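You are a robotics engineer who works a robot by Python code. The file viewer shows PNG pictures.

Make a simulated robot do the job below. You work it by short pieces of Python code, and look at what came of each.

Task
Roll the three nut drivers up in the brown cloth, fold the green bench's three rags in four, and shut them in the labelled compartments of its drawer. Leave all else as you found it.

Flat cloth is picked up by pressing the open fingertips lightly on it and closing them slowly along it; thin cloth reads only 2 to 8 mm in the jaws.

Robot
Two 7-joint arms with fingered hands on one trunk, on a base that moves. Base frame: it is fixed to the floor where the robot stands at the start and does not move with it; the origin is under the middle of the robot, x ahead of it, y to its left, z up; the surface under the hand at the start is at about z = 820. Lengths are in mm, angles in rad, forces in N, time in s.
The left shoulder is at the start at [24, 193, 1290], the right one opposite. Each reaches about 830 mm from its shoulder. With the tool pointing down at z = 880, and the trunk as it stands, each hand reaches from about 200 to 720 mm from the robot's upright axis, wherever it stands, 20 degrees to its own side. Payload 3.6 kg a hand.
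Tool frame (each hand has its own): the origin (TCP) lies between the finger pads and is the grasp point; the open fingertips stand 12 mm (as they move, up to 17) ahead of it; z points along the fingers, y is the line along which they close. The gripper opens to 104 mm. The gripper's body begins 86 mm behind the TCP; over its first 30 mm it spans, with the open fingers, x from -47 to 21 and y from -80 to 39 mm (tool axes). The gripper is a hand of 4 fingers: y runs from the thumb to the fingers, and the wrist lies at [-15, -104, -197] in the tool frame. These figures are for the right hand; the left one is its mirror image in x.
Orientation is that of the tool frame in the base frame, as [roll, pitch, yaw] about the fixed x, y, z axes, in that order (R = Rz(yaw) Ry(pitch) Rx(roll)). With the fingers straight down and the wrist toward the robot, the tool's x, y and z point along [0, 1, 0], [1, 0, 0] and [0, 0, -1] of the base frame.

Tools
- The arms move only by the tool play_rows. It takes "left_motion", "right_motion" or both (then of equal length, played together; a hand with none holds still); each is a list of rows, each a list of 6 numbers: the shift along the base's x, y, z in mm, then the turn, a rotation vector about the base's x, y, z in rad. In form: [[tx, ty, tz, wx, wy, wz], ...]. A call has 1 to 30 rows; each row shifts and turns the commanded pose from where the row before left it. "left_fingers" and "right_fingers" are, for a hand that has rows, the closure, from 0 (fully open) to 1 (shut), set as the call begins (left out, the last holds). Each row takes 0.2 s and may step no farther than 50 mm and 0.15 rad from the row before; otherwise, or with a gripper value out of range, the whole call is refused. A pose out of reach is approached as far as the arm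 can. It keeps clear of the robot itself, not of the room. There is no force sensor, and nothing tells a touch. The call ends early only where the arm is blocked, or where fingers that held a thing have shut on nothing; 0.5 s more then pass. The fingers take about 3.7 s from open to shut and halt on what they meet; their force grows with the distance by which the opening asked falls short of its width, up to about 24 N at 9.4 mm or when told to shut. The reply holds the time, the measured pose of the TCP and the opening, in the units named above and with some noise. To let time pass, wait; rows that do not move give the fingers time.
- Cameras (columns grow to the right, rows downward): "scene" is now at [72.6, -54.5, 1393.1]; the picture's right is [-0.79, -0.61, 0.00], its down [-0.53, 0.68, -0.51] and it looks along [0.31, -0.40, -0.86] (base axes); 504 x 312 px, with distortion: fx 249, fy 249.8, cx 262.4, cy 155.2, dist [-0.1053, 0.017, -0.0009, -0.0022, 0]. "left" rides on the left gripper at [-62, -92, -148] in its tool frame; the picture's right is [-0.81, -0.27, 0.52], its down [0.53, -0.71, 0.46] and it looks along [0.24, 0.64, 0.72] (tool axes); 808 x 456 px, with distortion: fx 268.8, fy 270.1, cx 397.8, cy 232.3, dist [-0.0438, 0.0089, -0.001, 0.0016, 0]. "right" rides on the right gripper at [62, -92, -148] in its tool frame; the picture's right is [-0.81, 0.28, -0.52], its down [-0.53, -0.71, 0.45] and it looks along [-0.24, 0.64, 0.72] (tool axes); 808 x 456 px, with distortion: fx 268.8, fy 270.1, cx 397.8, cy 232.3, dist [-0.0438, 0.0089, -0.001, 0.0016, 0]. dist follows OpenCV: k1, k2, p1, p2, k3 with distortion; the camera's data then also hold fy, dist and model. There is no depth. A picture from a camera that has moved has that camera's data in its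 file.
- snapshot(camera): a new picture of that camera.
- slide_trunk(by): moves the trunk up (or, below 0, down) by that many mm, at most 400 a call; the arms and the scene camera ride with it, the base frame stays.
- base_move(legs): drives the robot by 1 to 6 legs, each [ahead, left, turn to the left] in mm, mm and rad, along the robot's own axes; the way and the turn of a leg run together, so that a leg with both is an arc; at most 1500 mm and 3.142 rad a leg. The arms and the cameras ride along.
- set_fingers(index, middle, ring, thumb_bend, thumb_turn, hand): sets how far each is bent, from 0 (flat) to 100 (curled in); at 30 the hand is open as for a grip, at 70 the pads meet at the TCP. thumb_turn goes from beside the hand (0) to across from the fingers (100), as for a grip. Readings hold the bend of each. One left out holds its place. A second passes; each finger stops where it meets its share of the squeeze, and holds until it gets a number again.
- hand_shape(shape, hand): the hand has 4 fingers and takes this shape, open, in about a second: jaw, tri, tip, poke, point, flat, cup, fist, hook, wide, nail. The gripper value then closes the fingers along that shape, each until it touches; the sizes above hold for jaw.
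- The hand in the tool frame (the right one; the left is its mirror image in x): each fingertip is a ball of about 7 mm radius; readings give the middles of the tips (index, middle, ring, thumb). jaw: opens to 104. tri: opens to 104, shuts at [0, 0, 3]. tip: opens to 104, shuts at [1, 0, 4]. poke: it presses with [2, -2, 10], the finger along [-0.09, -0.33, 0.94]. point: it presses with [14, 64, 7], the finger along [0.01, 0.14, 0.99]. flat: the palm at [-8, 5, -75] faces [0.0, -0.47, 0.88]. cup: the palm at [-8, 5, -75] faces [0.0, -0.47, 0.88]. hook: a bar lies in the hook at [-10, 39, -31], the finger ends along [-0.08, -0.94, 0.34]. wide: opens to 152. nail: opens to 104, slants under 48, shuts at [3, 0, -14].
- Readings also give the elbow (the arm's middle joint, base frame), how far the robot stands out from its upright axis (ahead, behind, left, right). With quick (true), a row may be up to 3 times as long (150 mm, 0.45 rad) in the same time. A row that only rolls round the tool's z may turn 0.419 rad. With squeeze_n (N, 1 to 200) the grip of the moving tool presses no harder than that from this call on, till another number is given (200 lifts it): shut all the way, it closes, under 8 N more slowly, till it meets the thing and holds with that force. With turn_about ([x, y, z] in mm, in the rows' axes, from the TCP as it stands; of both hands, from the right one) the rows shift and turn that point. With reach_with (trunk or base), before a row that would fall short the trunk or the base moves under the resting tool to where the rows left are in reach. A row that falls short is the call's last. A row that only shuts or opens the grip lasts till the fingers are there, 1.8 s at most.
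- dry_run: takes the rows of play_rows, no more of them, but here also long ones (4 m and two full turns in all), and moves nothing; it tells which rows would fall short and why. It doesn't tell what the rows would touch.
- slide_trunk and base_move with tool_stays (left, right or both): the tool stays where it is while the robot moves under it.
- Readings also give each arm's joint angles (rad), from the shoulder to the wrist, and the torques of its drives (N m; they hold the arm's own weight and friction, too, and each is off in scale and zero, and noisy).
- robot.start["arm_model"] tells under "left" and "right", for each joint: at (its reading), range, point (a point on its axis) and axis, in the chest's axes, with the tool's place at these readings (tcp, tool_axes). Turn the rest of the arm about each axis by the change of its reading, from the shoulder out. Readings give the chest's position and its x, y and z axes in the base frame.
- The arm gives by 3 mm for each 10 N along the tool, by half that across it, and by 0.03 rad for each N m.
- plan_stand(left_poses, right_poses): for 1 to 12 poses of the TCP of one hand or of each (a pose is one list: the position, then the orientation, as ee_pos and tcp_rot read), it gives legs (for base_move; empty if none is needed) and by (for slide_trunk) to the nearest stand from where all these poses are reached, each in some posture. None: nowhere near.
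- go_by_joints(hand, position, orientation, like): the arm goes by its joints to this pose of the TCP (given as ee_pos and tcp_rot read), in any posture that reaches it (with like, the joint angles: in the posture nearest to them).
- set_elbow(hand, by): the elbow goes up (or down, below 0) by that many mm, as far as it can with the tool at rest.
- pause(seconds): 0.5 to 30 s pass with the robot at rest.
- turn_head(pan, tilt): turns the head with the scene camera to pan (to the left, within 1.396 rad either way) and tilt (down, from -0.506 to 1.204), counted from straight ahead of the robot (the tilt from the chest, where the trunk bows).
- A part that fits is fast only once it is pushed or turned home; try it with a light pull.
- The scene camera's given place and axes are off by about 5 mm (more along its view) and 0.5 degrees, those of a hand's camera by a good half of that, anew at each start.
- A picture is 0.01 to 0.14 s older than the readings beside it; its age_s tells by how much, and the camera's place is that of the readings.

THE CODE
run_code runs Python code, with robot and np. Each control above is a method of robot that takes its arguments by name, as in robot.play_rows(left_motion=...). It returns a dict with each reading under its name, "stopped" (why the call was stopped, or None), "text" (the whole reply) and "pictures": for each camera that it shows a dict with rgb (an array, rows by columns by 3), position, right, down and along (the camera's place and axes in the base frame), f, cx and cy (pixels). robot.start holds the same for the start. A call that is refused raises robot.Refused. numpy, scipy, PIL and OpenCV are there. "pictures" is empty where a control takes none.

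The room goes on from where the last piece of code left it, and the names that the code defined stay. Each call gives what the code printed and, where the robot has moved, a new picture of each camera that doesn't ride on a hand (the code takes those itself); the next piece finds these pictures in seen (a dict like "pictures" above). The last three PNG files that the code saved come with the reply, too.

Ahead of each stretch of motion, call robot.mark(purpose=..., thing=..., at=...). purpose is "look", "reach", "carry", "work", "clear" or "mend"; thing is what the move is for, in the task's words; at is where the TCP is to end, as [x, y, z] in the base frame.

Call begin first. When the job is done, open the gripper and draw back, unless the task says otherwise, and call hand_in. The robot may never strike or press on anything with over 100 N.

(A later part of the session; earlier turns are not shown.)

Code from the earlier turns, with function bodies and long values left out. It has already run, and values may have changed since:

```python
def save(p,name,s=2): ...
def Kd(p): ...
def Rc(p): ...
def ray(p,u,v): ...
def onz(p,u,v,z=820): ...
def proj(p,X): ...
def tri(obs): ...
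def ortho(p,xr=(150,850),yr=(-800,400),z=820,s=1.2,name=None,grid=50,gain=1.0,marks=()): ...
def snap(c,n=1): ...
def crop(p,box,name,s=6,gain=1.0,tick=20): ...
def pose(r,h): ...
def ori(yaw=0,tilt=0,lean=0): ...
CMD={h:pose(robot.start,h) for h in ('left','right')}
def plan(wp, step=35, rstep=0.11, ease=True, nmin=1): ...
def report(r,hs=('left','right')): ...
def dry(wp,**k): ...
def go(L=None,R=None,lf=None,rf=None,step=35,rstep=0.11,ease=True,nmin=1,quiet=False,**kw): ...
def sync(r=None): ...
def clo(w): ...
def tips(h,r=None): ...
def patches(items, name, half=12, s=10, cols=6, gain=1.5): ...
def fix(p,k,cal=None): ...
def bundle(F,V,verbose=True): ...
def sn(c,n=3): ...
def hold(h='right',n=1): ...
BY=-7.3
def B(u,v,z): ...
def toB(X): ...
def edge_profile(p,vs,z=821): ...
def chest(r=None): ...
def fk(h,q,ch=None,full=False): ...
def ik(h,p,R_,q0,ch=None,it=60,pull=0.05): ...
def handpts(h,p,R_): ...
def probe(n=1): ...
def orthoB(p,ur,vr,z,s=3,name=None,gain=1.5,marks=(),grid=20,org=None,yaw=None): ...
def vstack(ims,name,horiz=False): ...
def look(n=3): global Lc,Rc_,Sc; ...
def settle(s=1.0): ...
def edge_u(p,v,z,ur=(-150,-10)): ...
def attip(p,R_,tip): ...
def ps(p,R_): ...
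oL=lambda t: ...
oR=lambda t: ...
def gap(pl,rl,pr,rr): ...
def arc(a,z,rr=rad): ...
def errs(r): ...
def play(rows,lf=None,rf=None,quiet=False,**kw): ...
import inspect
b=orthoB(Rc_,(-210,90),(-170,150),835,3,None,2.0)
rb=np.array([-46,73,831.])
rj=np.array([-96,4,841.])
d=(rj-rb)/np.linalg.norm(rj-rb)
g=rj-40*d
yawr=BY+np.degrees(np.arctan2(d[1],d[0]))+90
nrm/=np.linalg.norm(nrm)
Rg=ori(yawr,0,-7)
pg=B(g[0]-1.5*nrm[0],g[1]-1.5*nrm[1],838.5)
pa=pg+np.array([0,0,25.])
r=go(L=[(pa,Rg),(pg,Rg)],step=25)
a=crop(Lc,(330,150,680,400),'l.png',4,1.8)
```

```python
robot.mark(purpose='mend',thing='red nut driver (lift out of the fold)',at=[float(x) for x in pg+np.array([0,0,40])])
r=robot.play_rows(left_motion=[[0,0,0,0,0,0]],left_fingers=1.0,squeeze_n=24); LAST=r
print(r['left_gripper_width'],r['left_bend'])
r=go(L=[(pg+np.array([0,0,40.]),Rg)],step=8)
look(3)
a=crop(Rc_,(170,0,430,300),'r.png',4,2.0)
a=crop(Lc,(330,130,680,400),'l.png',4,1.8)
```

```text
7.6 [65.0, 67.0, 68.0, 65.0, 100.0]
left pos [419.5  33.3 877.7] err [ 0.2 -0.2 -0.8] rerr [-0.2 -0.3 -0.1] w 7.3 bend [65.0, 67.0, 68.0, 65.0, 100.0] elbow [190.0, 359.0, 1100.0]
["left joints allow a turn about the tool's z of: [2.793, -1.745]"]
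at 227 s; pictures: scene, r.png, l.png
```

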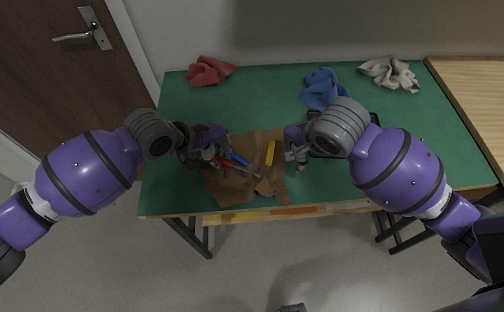

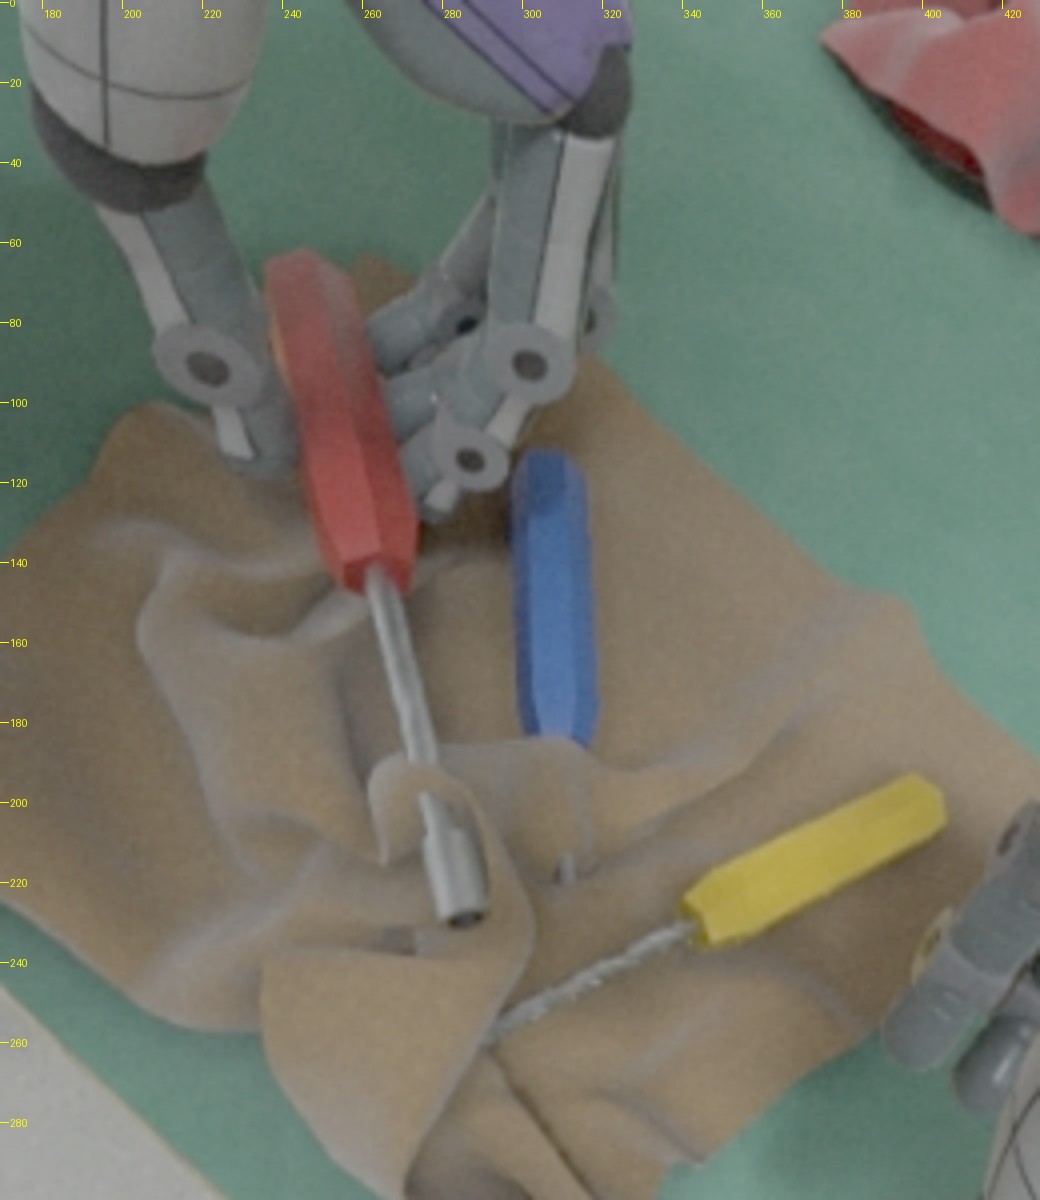

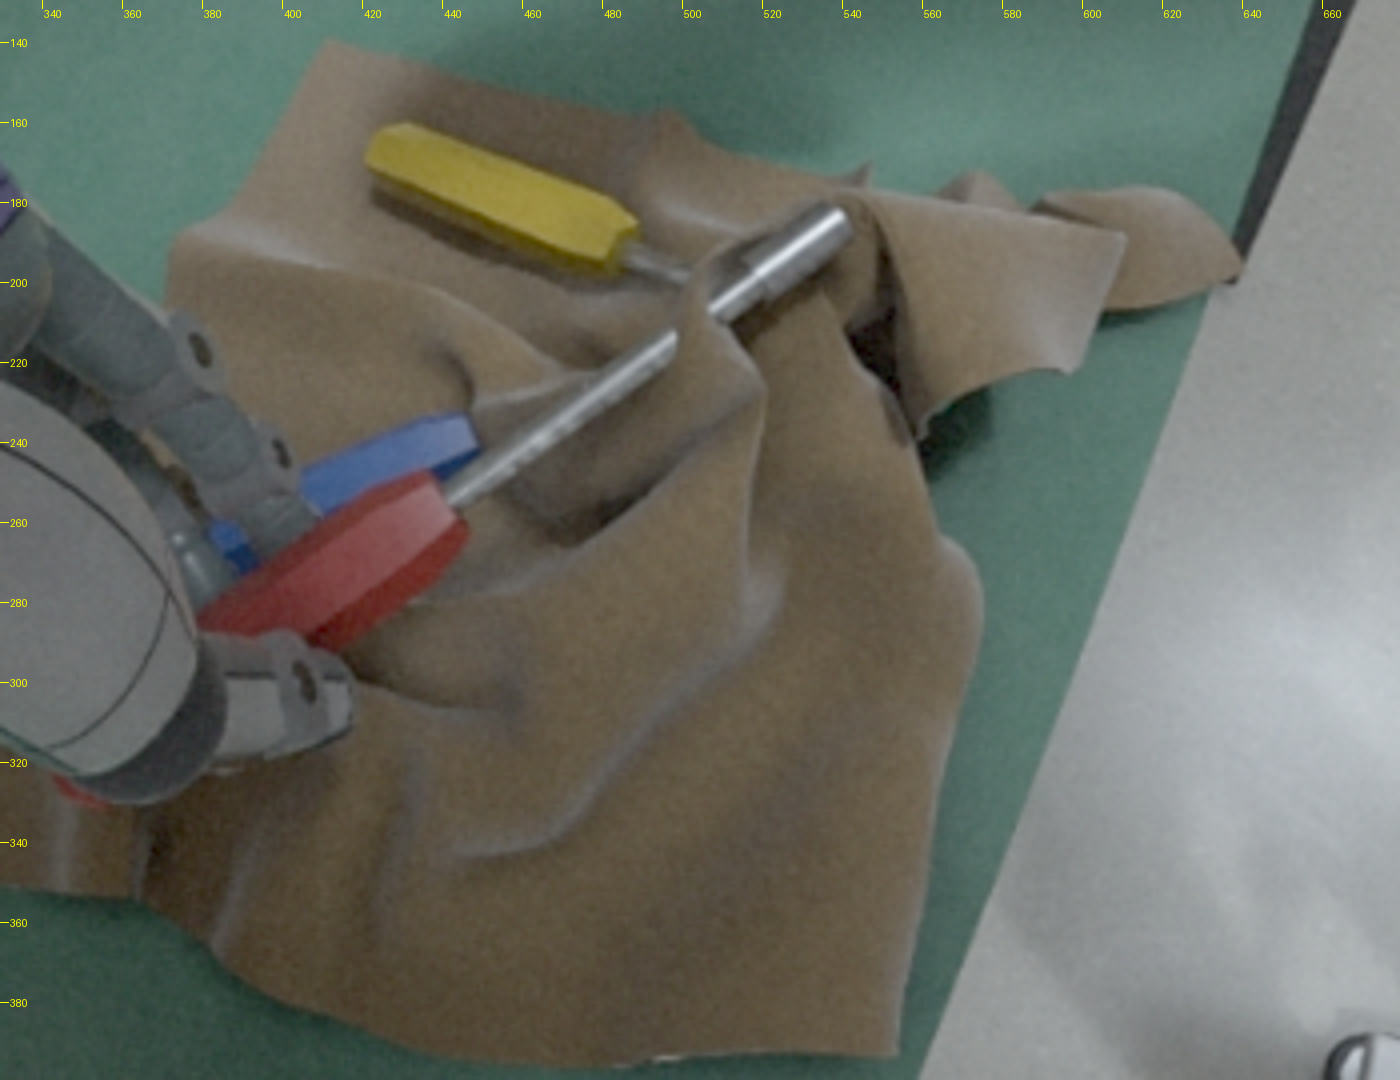

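```python
def T2(l,r_):
    X=tri([(Lc,l[0],l[1]),(Rc_,r_[0],r_[1])])
    return X
try:
    X=T2((540,184),(285,228)); print(X)
except Exception as e: print('ERR',e)
crop(Rc_,(240,165,320,250),'r.png',12,2.0)
crop(Lc,(470,165,570,250),'l.png',12,1.8)
crop(Sc,(180,110,310,220),'s.png',8,1.6)
```

```text
(array([347.48247135, -54.34874557, 889.69668245]), [0.0, 0.0])
at 227 s; pictures: r.png, l.png, s.png
```

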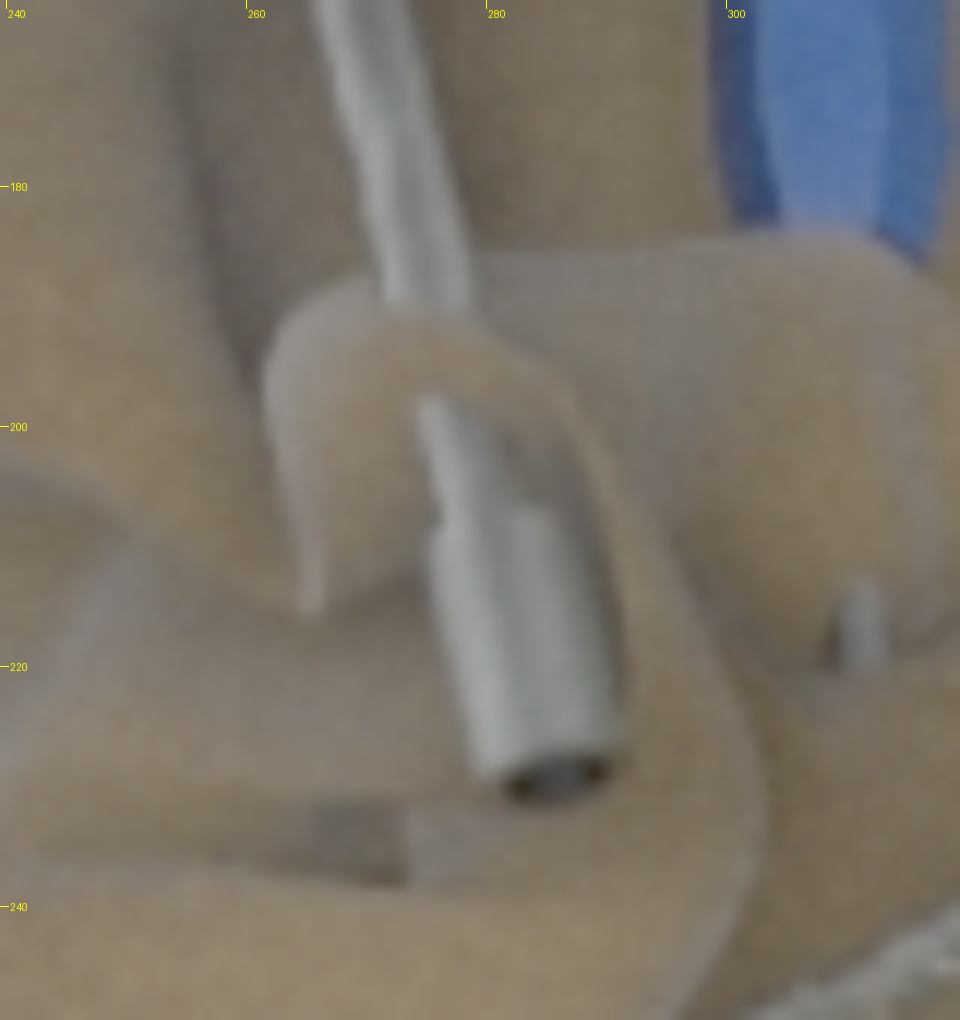

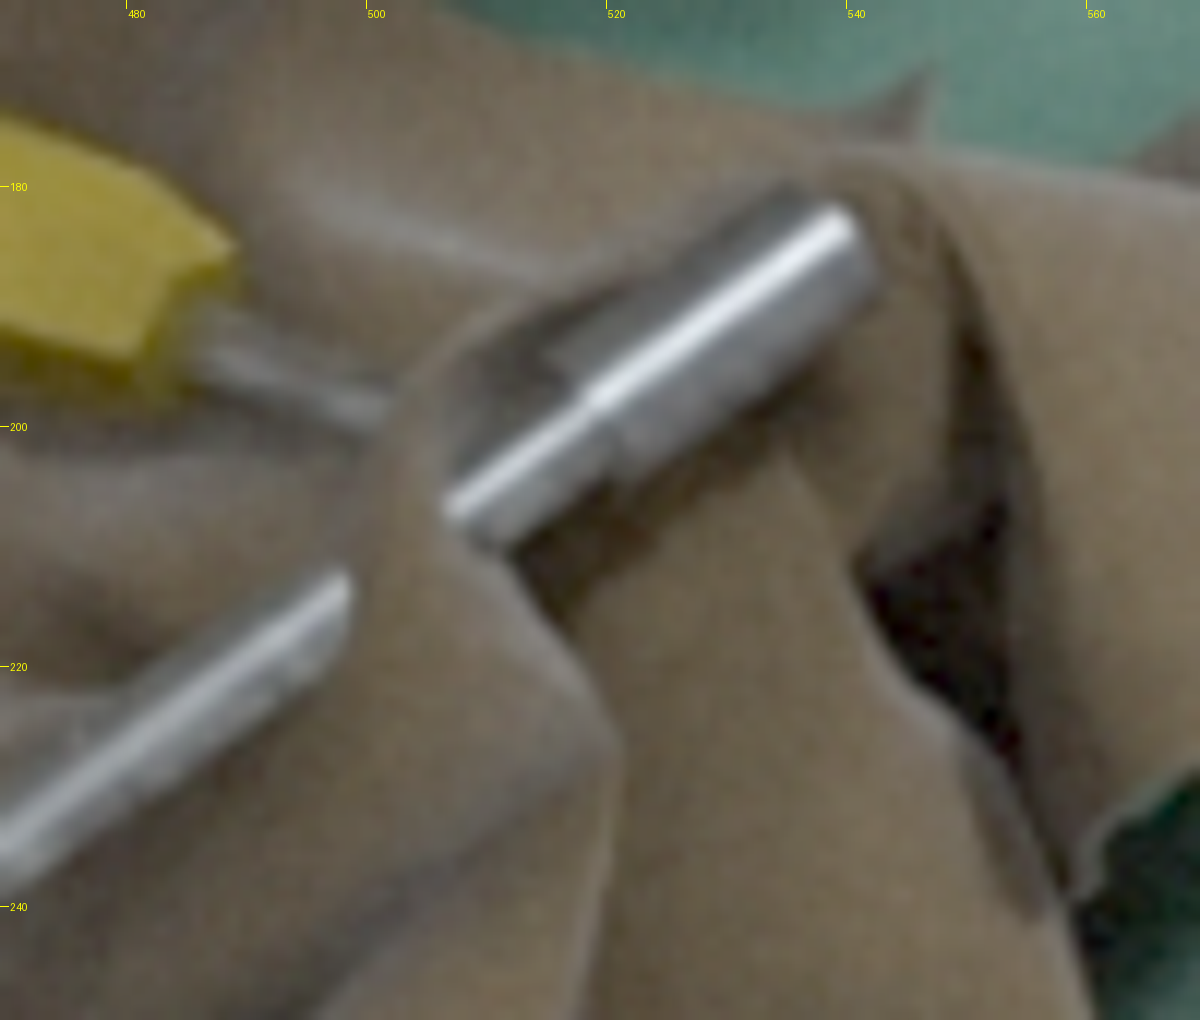

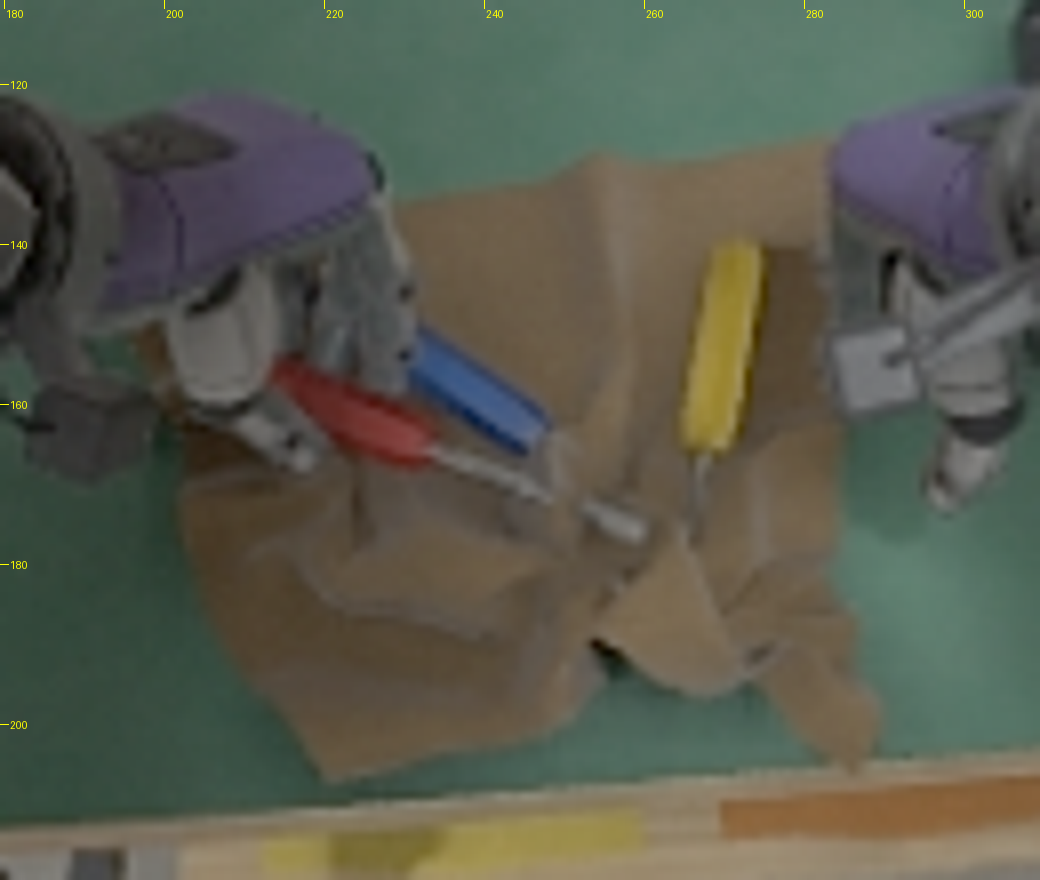

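```python
from scipy.spatial.transform import Rotation as Rot
tipR=T2((538.5,184),(285.5,229))[0]; junR=T2((440.5,254),(262.5,143))[0]
ax=(tipR-junR); print(np.linalg.norm(ax)); ax/=np.linalg.norm(ax); print(toB(tipR),toB(junR),ax)
p0,R0=CMD['left']
def about(p,R_,c,axis,deg):
    Q=Rot.from_rotvec(np.array(axis)*np.radians(deg)); return c+Q.apply(p-c), Q*R_
for a_ in (-50,-35,35,50):
    p,R_=about(p0,R0,junR,ax,a_)
    print(a_,p.round(),R_.apply([0,0,1]).round(2),gap(p,R_,*CMD['right']))
    wp=[about(p0,R0,junR,ax,a_*t) for t in (0.5,1)]
    dry({'left':wp})
```

```text
74.9843775514922
[-133.33904407  -59.72220049  888.65871355] [-95.39981552   4.42690145 880.40253195] [-0.61056439 -0.78427542  0.11010536]
-50 [420.  33. 876.] [-0.66  0.41 -0.63] (np.float64(136.0), np.float64(170.0))
dry 10 every row is in reach
left fingertips at the last pose, as now bent (base frame): [[416.0, 21.0, 865.0], [429.0, 36.0, 863.0], [441.0, 49.0, 863.0], [410.0, 41.0, 886.0]]
-35 [420.  33. 877.] [-0.52  0.28 -0.81] (np.float64(126.0), np.float64(152.0))
dry 7 every row is in reach
left fingertips at the last pose, as now bent (base frame): [[418.0, 20.0, 867.0], [431.0, 35.0, 865.0], [443.0, 48.0, 866.0], [408.0, 42.0, 883.0]]
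35 [418.  35. 879.] [ 0.38 -0.43 -0.82] (np.float64(121.0), np.float64(220.0))
dry 7 every row is in reach
left fingertips at the last pose, as now bent (base frame): [[421.0, 19.0, 882.0], [434.0, 35.0, 881.0], [443.0, 50.0, 881.0], [408.0, 40.0, 866.0]]
50 [417.  35. 879.] [ 0.55 -0.53 -0.65] (np.float64(130.0), np.float64(250.0))
dry 10 every row is in reach
left fingertips at the last pose, as now bent (base frame): [[420.0, 21.0, 885.0], [433.0, 37.0, 884.0], [441.0, 52.0, 884.0], [410.0, 38.0, 864.0]]
at 227 s; pictures: scene
```

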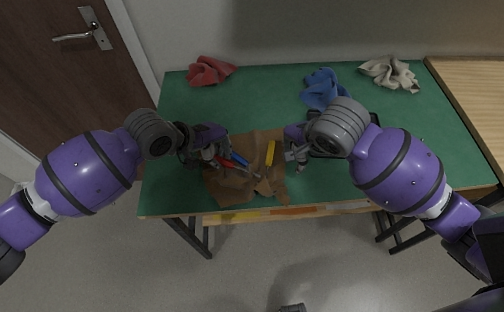

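```python
wp=[]
for t in (0.5,1):
    p,R_=about(p0,R0,junR,ax,45*t); wp.append((p+np.array([0,0,20*t]),R_))
robot.mark(purpose='mend',thing='red nut driver (twist out of the fold)',at=[float(x) for x in wp[-1][0]])
r=go(L=wp,step=10,rstep=0.12)
look(3)
crop(Rc_,(150,0,430,300),'r.png',4,2.0)
crop(Lc,(330,100,680,400),'l.png',4,1.8)
```

```text
left pos [417.8  34.5 898.7] err [ 0.2 -0.5 -0.4] rerr [ 0.2 -0.1 -0.1] w 7.3 bend [65.0, 67.0, 68.0, 65.0, 100.0] elbow [55.0, 369.0, 1035.0]
["left joints allow a turn about the tool's z of: [4.538, -0.698]"]
at 229 s; pictures: scene, r.png, l.png
```

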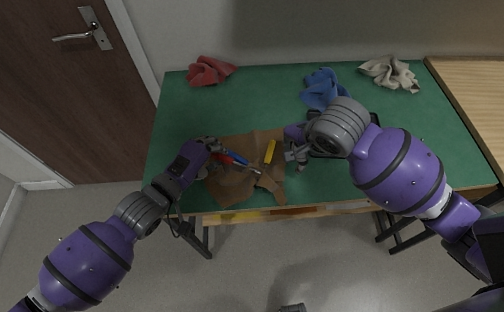

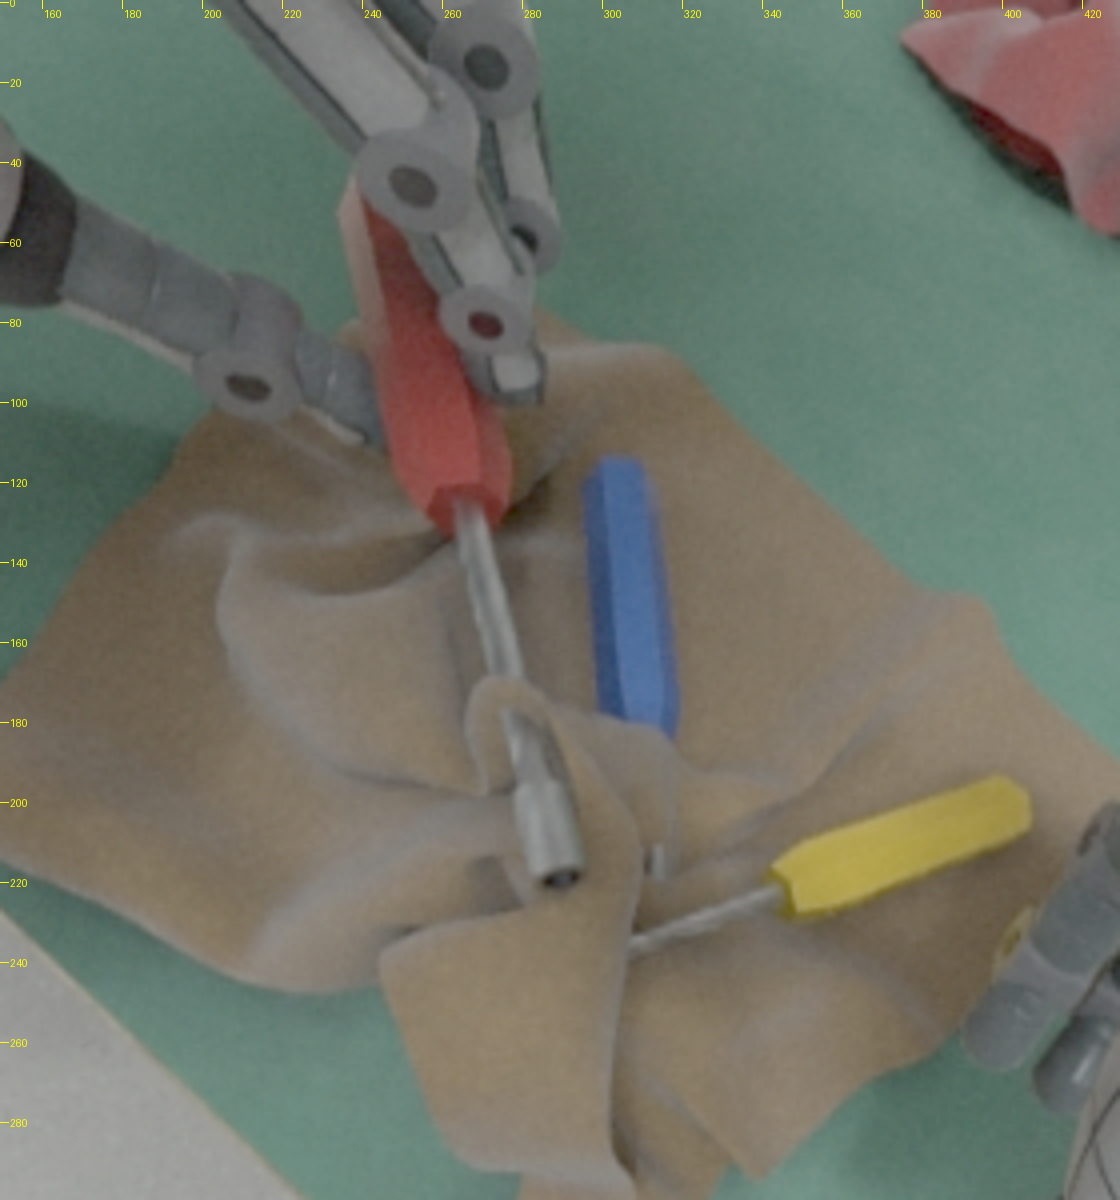

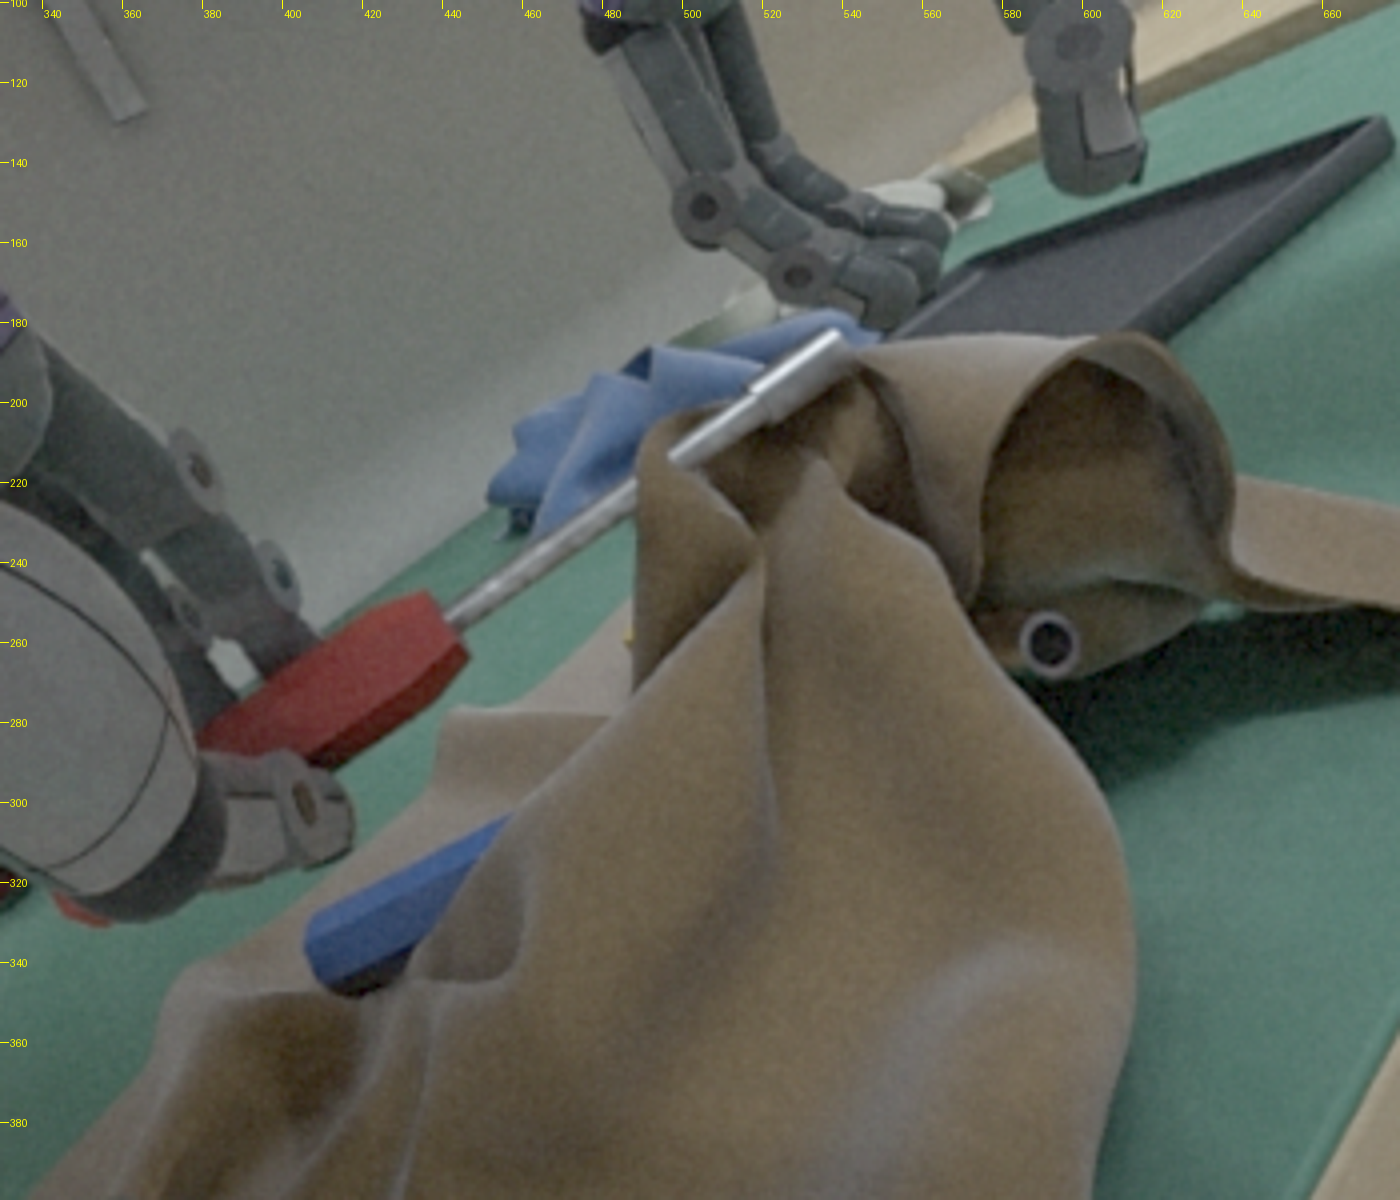

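```python
pL1,RL1=CMD['left']
tip1=tipR+np.array([0,0,20.]); ax1=ax.copy()
tip_t=RL1.inv().apply(tip1-pL1); ax_t=RL1.inv().apply(ax1); print(tip_t,ax_t)
def drv_pose(tip,hdg,theta,roll_ref=None):
    # pose of left TCP so that the driver's tip is at tip, heading hdg (deg, base, butt->tip), tip down by theta
    h0=np.degrees(np.arctan2(ax1[1],ax1[0])); th0=-np.degrees(np.arcsin(ax1[2]))
    n=np.array([-np.sin(np.radians(h0)),np.cos(np.radians(h0)),0])
    Q=Rot.from_rotvec([0,0,np.radians(hdg-h0)])*Rot.from_rotvec(n*np.radians(theta-th0))
    R_=Q*RL1
    return np.array(tip)-R_.apply(tip_t),R_
h0=np.degrees(np.arctan2(ax1[1],ax1[0])); print(h0)
HD=-122
tipT=B(-146,-10,831)
for th in (10,25,40):
    p,R_=drv_pose(tipT,HD,th); print(th,toB(p).round(),R_.apply(ax_t).round(2),'cam',toB(p+R_.apply([-62,-92,-148])).round(),'wrist',toB(p+R_.apply([15,-104,-197])).round())
dry({'left':[drv_pose(tipT+np.array([0,0,25]),HD,5)]+[drv_pose(tipT,HD,th) for th in (10,25,40,50)]})
dh=np.array([np.cos(np.radians(HD)),np.sin(np.radians(HD)),0])
RP=ori(HD+180,-10,6)
pin=tipT-36*dh; pin[2]=833
pP=pin-RP.apply([-11,37,2])
print(pP)
dry({'right':[(pP+np.array([0,0,50]),RP),(pP,RP)]})
for th in (10,25,40): print(gap(*drv_pose(tipT,HD,th),pP,RP))
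print(handpts('right',np.zeros(3),Rot.identity()).round() if len(handpts('right',np.zeros(3),Rot.identity()))<80 else len(handpts('right',np.zeros(3),Rot.identity())))
```

```text
[-113.63002887    8.65532496    3.71700949] [-0.99566842  0.0922835   0.01132048]
-127.90102925352676
10 [-100.   92.  854.] [-0.52 -0.84 -0.17] cam [-281.  112.  882.] wrist [-285.  193.  927.]
25 [-104.   83.  882.] [-0.48 -0.77 -0.42] cam [-288.   98.  895.] wrist [-297.  166.  956.]
40 [-111.   68.  907.] [-0.41 -0.65 -0.64] cam [-295.   82.  903.] wrist [-312.  134.  977.]
dry 11 every row is in reach
left fingertips at the last pose, as now bent (base frame): [[383.0, 42.0, 915.0], [390.0, 52.0, 931.0], [393.0, 61.0, 945.0], [377.0, 70.0, 910.0]]
[332.19174845   0.88530108 829.66618802]
dry 12 every row is in reach
right fingertips at the last pose, as now bent (base frame): [[338.0, 22.0, 830.0], [353.0, 14.0, 828.0], [367.0, 4.0, 830.0], [321.0, -17.0, 823.0]]
(np.float64(56.0), np.float64(224.0))
(np.float64(52.0), np.float64(208.0))
(np.float64(32.0), np.float64(192.0))
[[   0.    0.   12.]
 [   6.   66.   10.]
 [   0.  -67.   10.]
 [ -47.  -80.  -86.]
 [  21.  -80.  -86.]
 [ -47.   39.  -86.]
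 [  62.  -92. -148.]
 [  85. -110. -148.]
 [ -15. -104. -197.]
 [ -15. -155. -170.]]
at 229 s; pictures: scene
```

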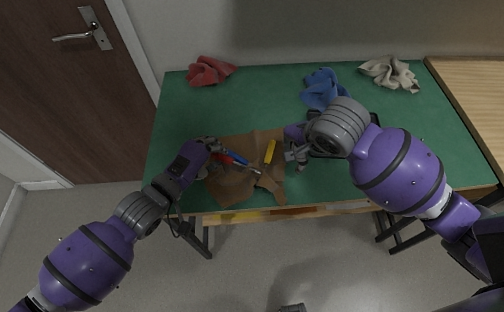

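```python
pT,RT=drv_pose(tipT,HD,10)
robot.mark(purpose='mend',thing='red nut driver (tip onto the bench, to lever it free)',at=[float(x) for x in pT])
r=go(L=[drv_pose(tipT+np.array([0,0,25]),HD,4),(pT,RT)],step=15,rstep=0.08)
r=robot.set_fingers(index=47,middle=100,ring=47,thumb_bend=10,thumb_turn=0,hand='right'); LAST=r
print(r['right_bend'],r['right_fingertips'])
look(3)
crop(Rc_,(100,20,430,330),'r.png',4,2.0)
crop(Lc,(330,40,760,400),'l.png',3,1.8)
```

```text
left pos [400.8  90.7 852.8] err [ 0.1 -0.3 -1. ] rerr [ 0.1 -0.2  0.1] w 7.3 bend [65.0, 67.0, 68.0, 65.0, 100.0] elbow [-9.0, 350.0, 1019.0]
["left joints allow a turn about the tool's z of: [1.745, -0.698]"]
[47.0, 80.0, 47.0, 1.0, 84.0] [[5.9, 36.9, 3.8], [-10.2, -9.8, -16.1], [-28.1, 36.9, 0.4], [26.8, -76.1, -8.0]]
at 232 s; pictures: scene, r.png, l.png
```

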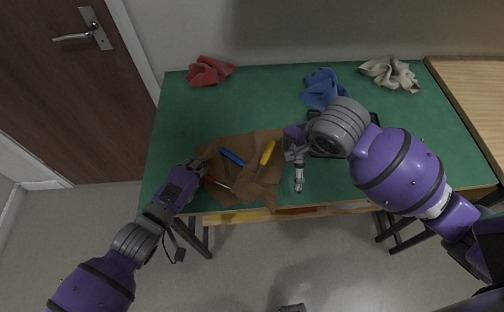

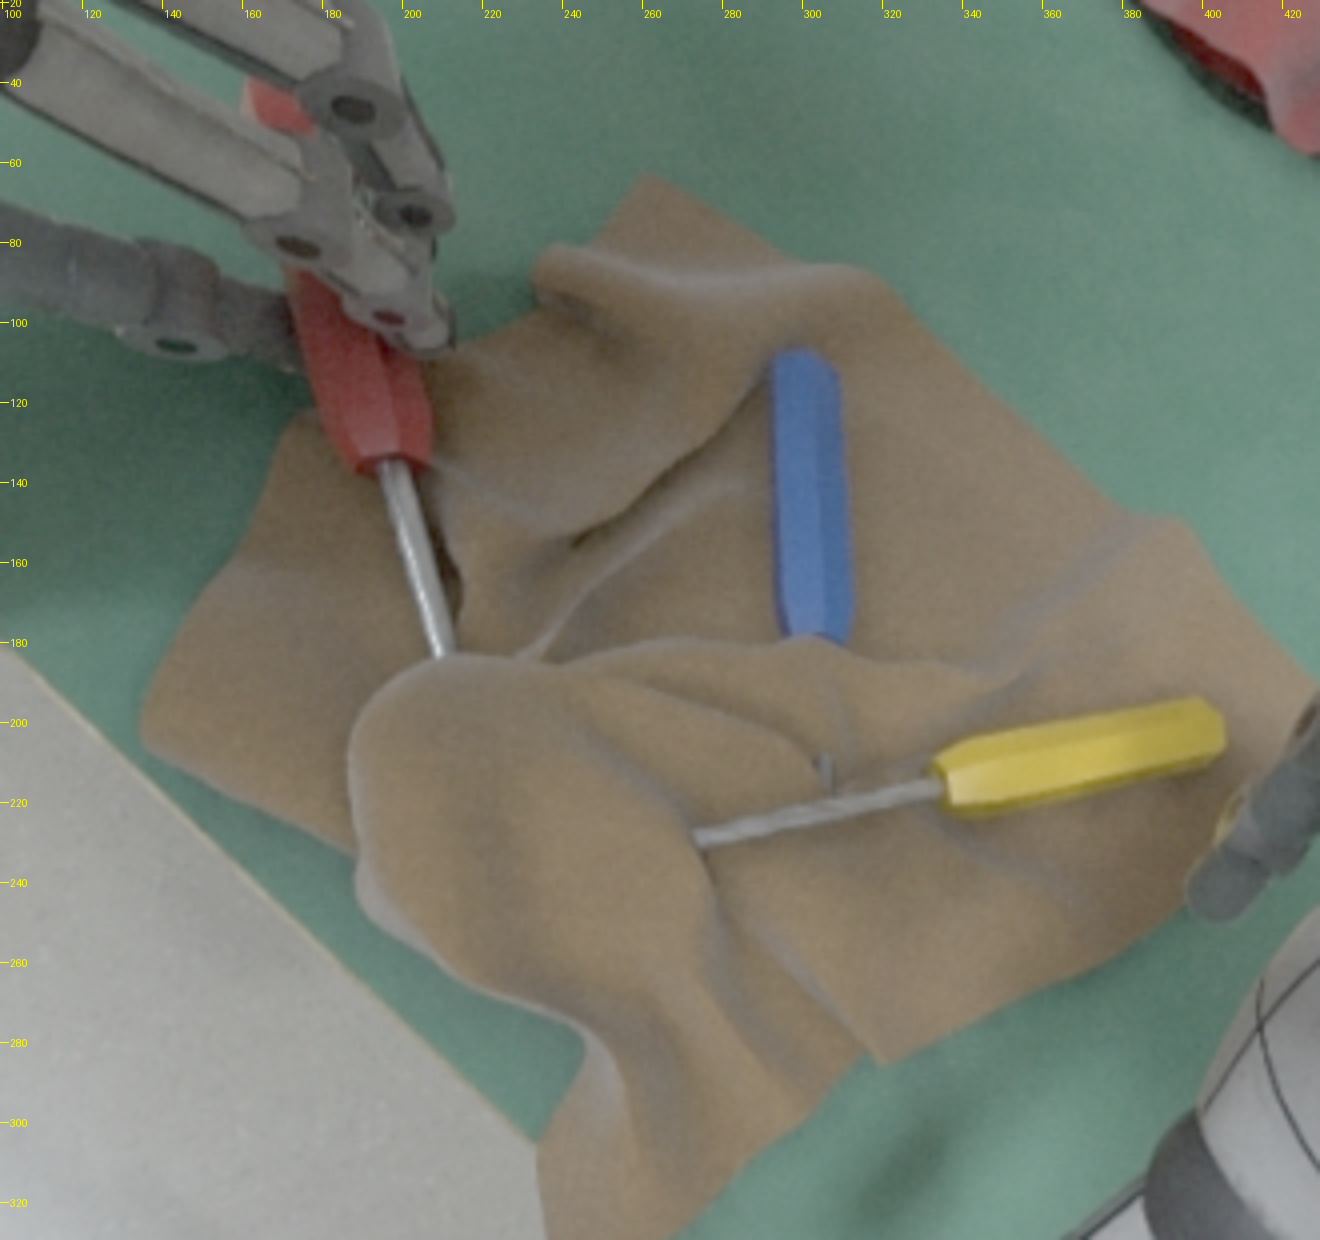

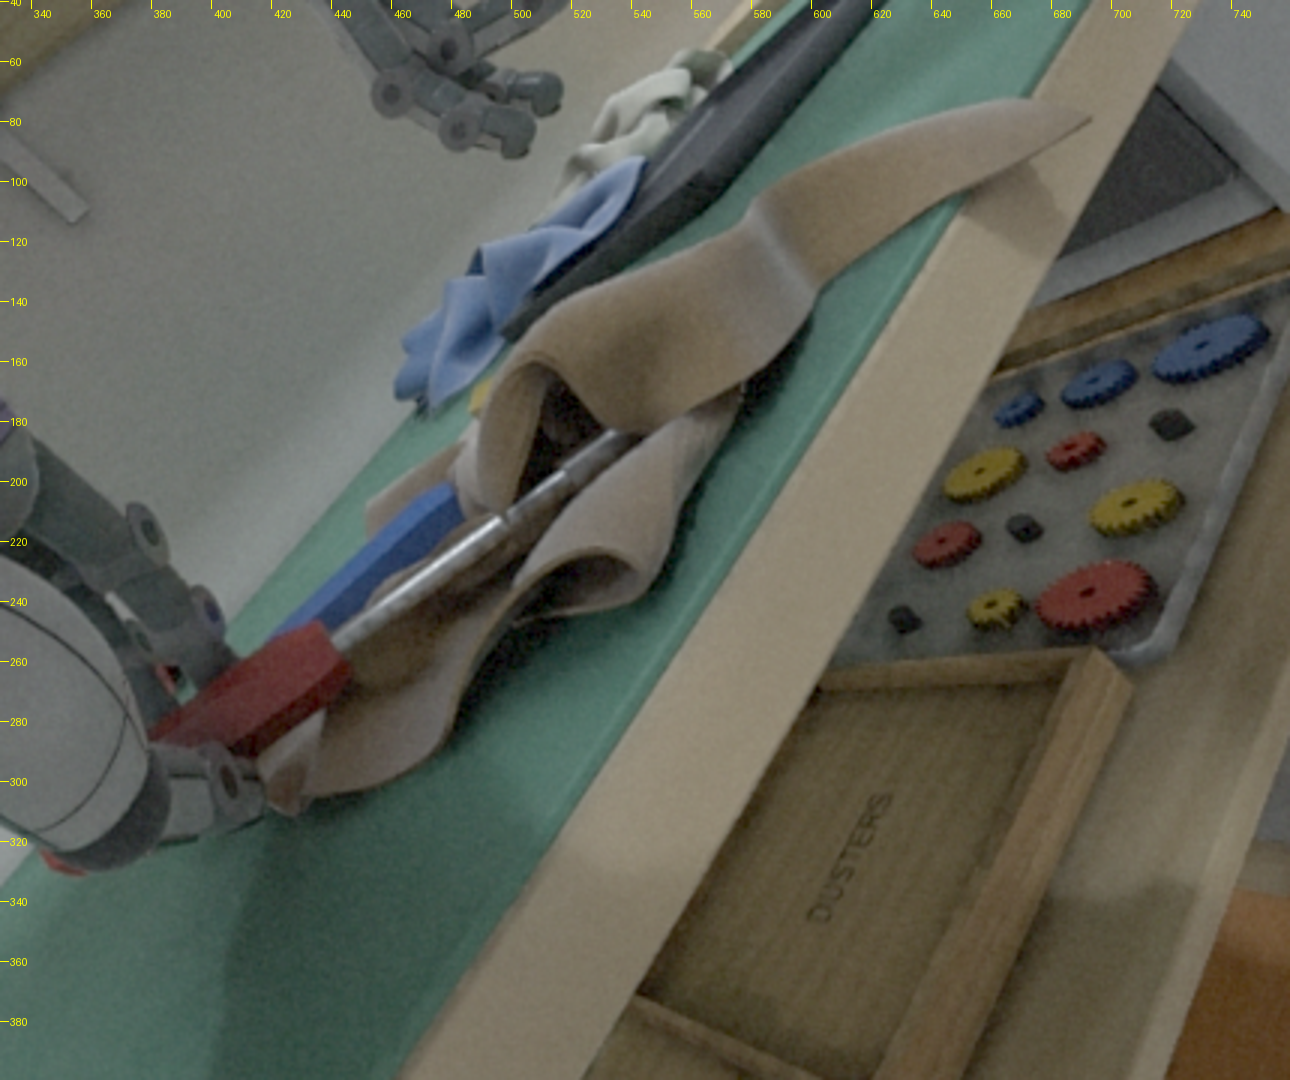

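```python
Lund=sn('left',8)
crop(Lund,(404,0,808,456),'l.png',4,1.8)
crop(Lund,(0,200,600,456),'l2.png',3,1.8)
crop(Lund,(450,140,600,270),'l3.png',10,1.8)
print(Lund['position'])
```

```text
[218.29676019 132.10455247 879.86132971]
at 232 s; pictures: l.png, l2.png, l3.png
```

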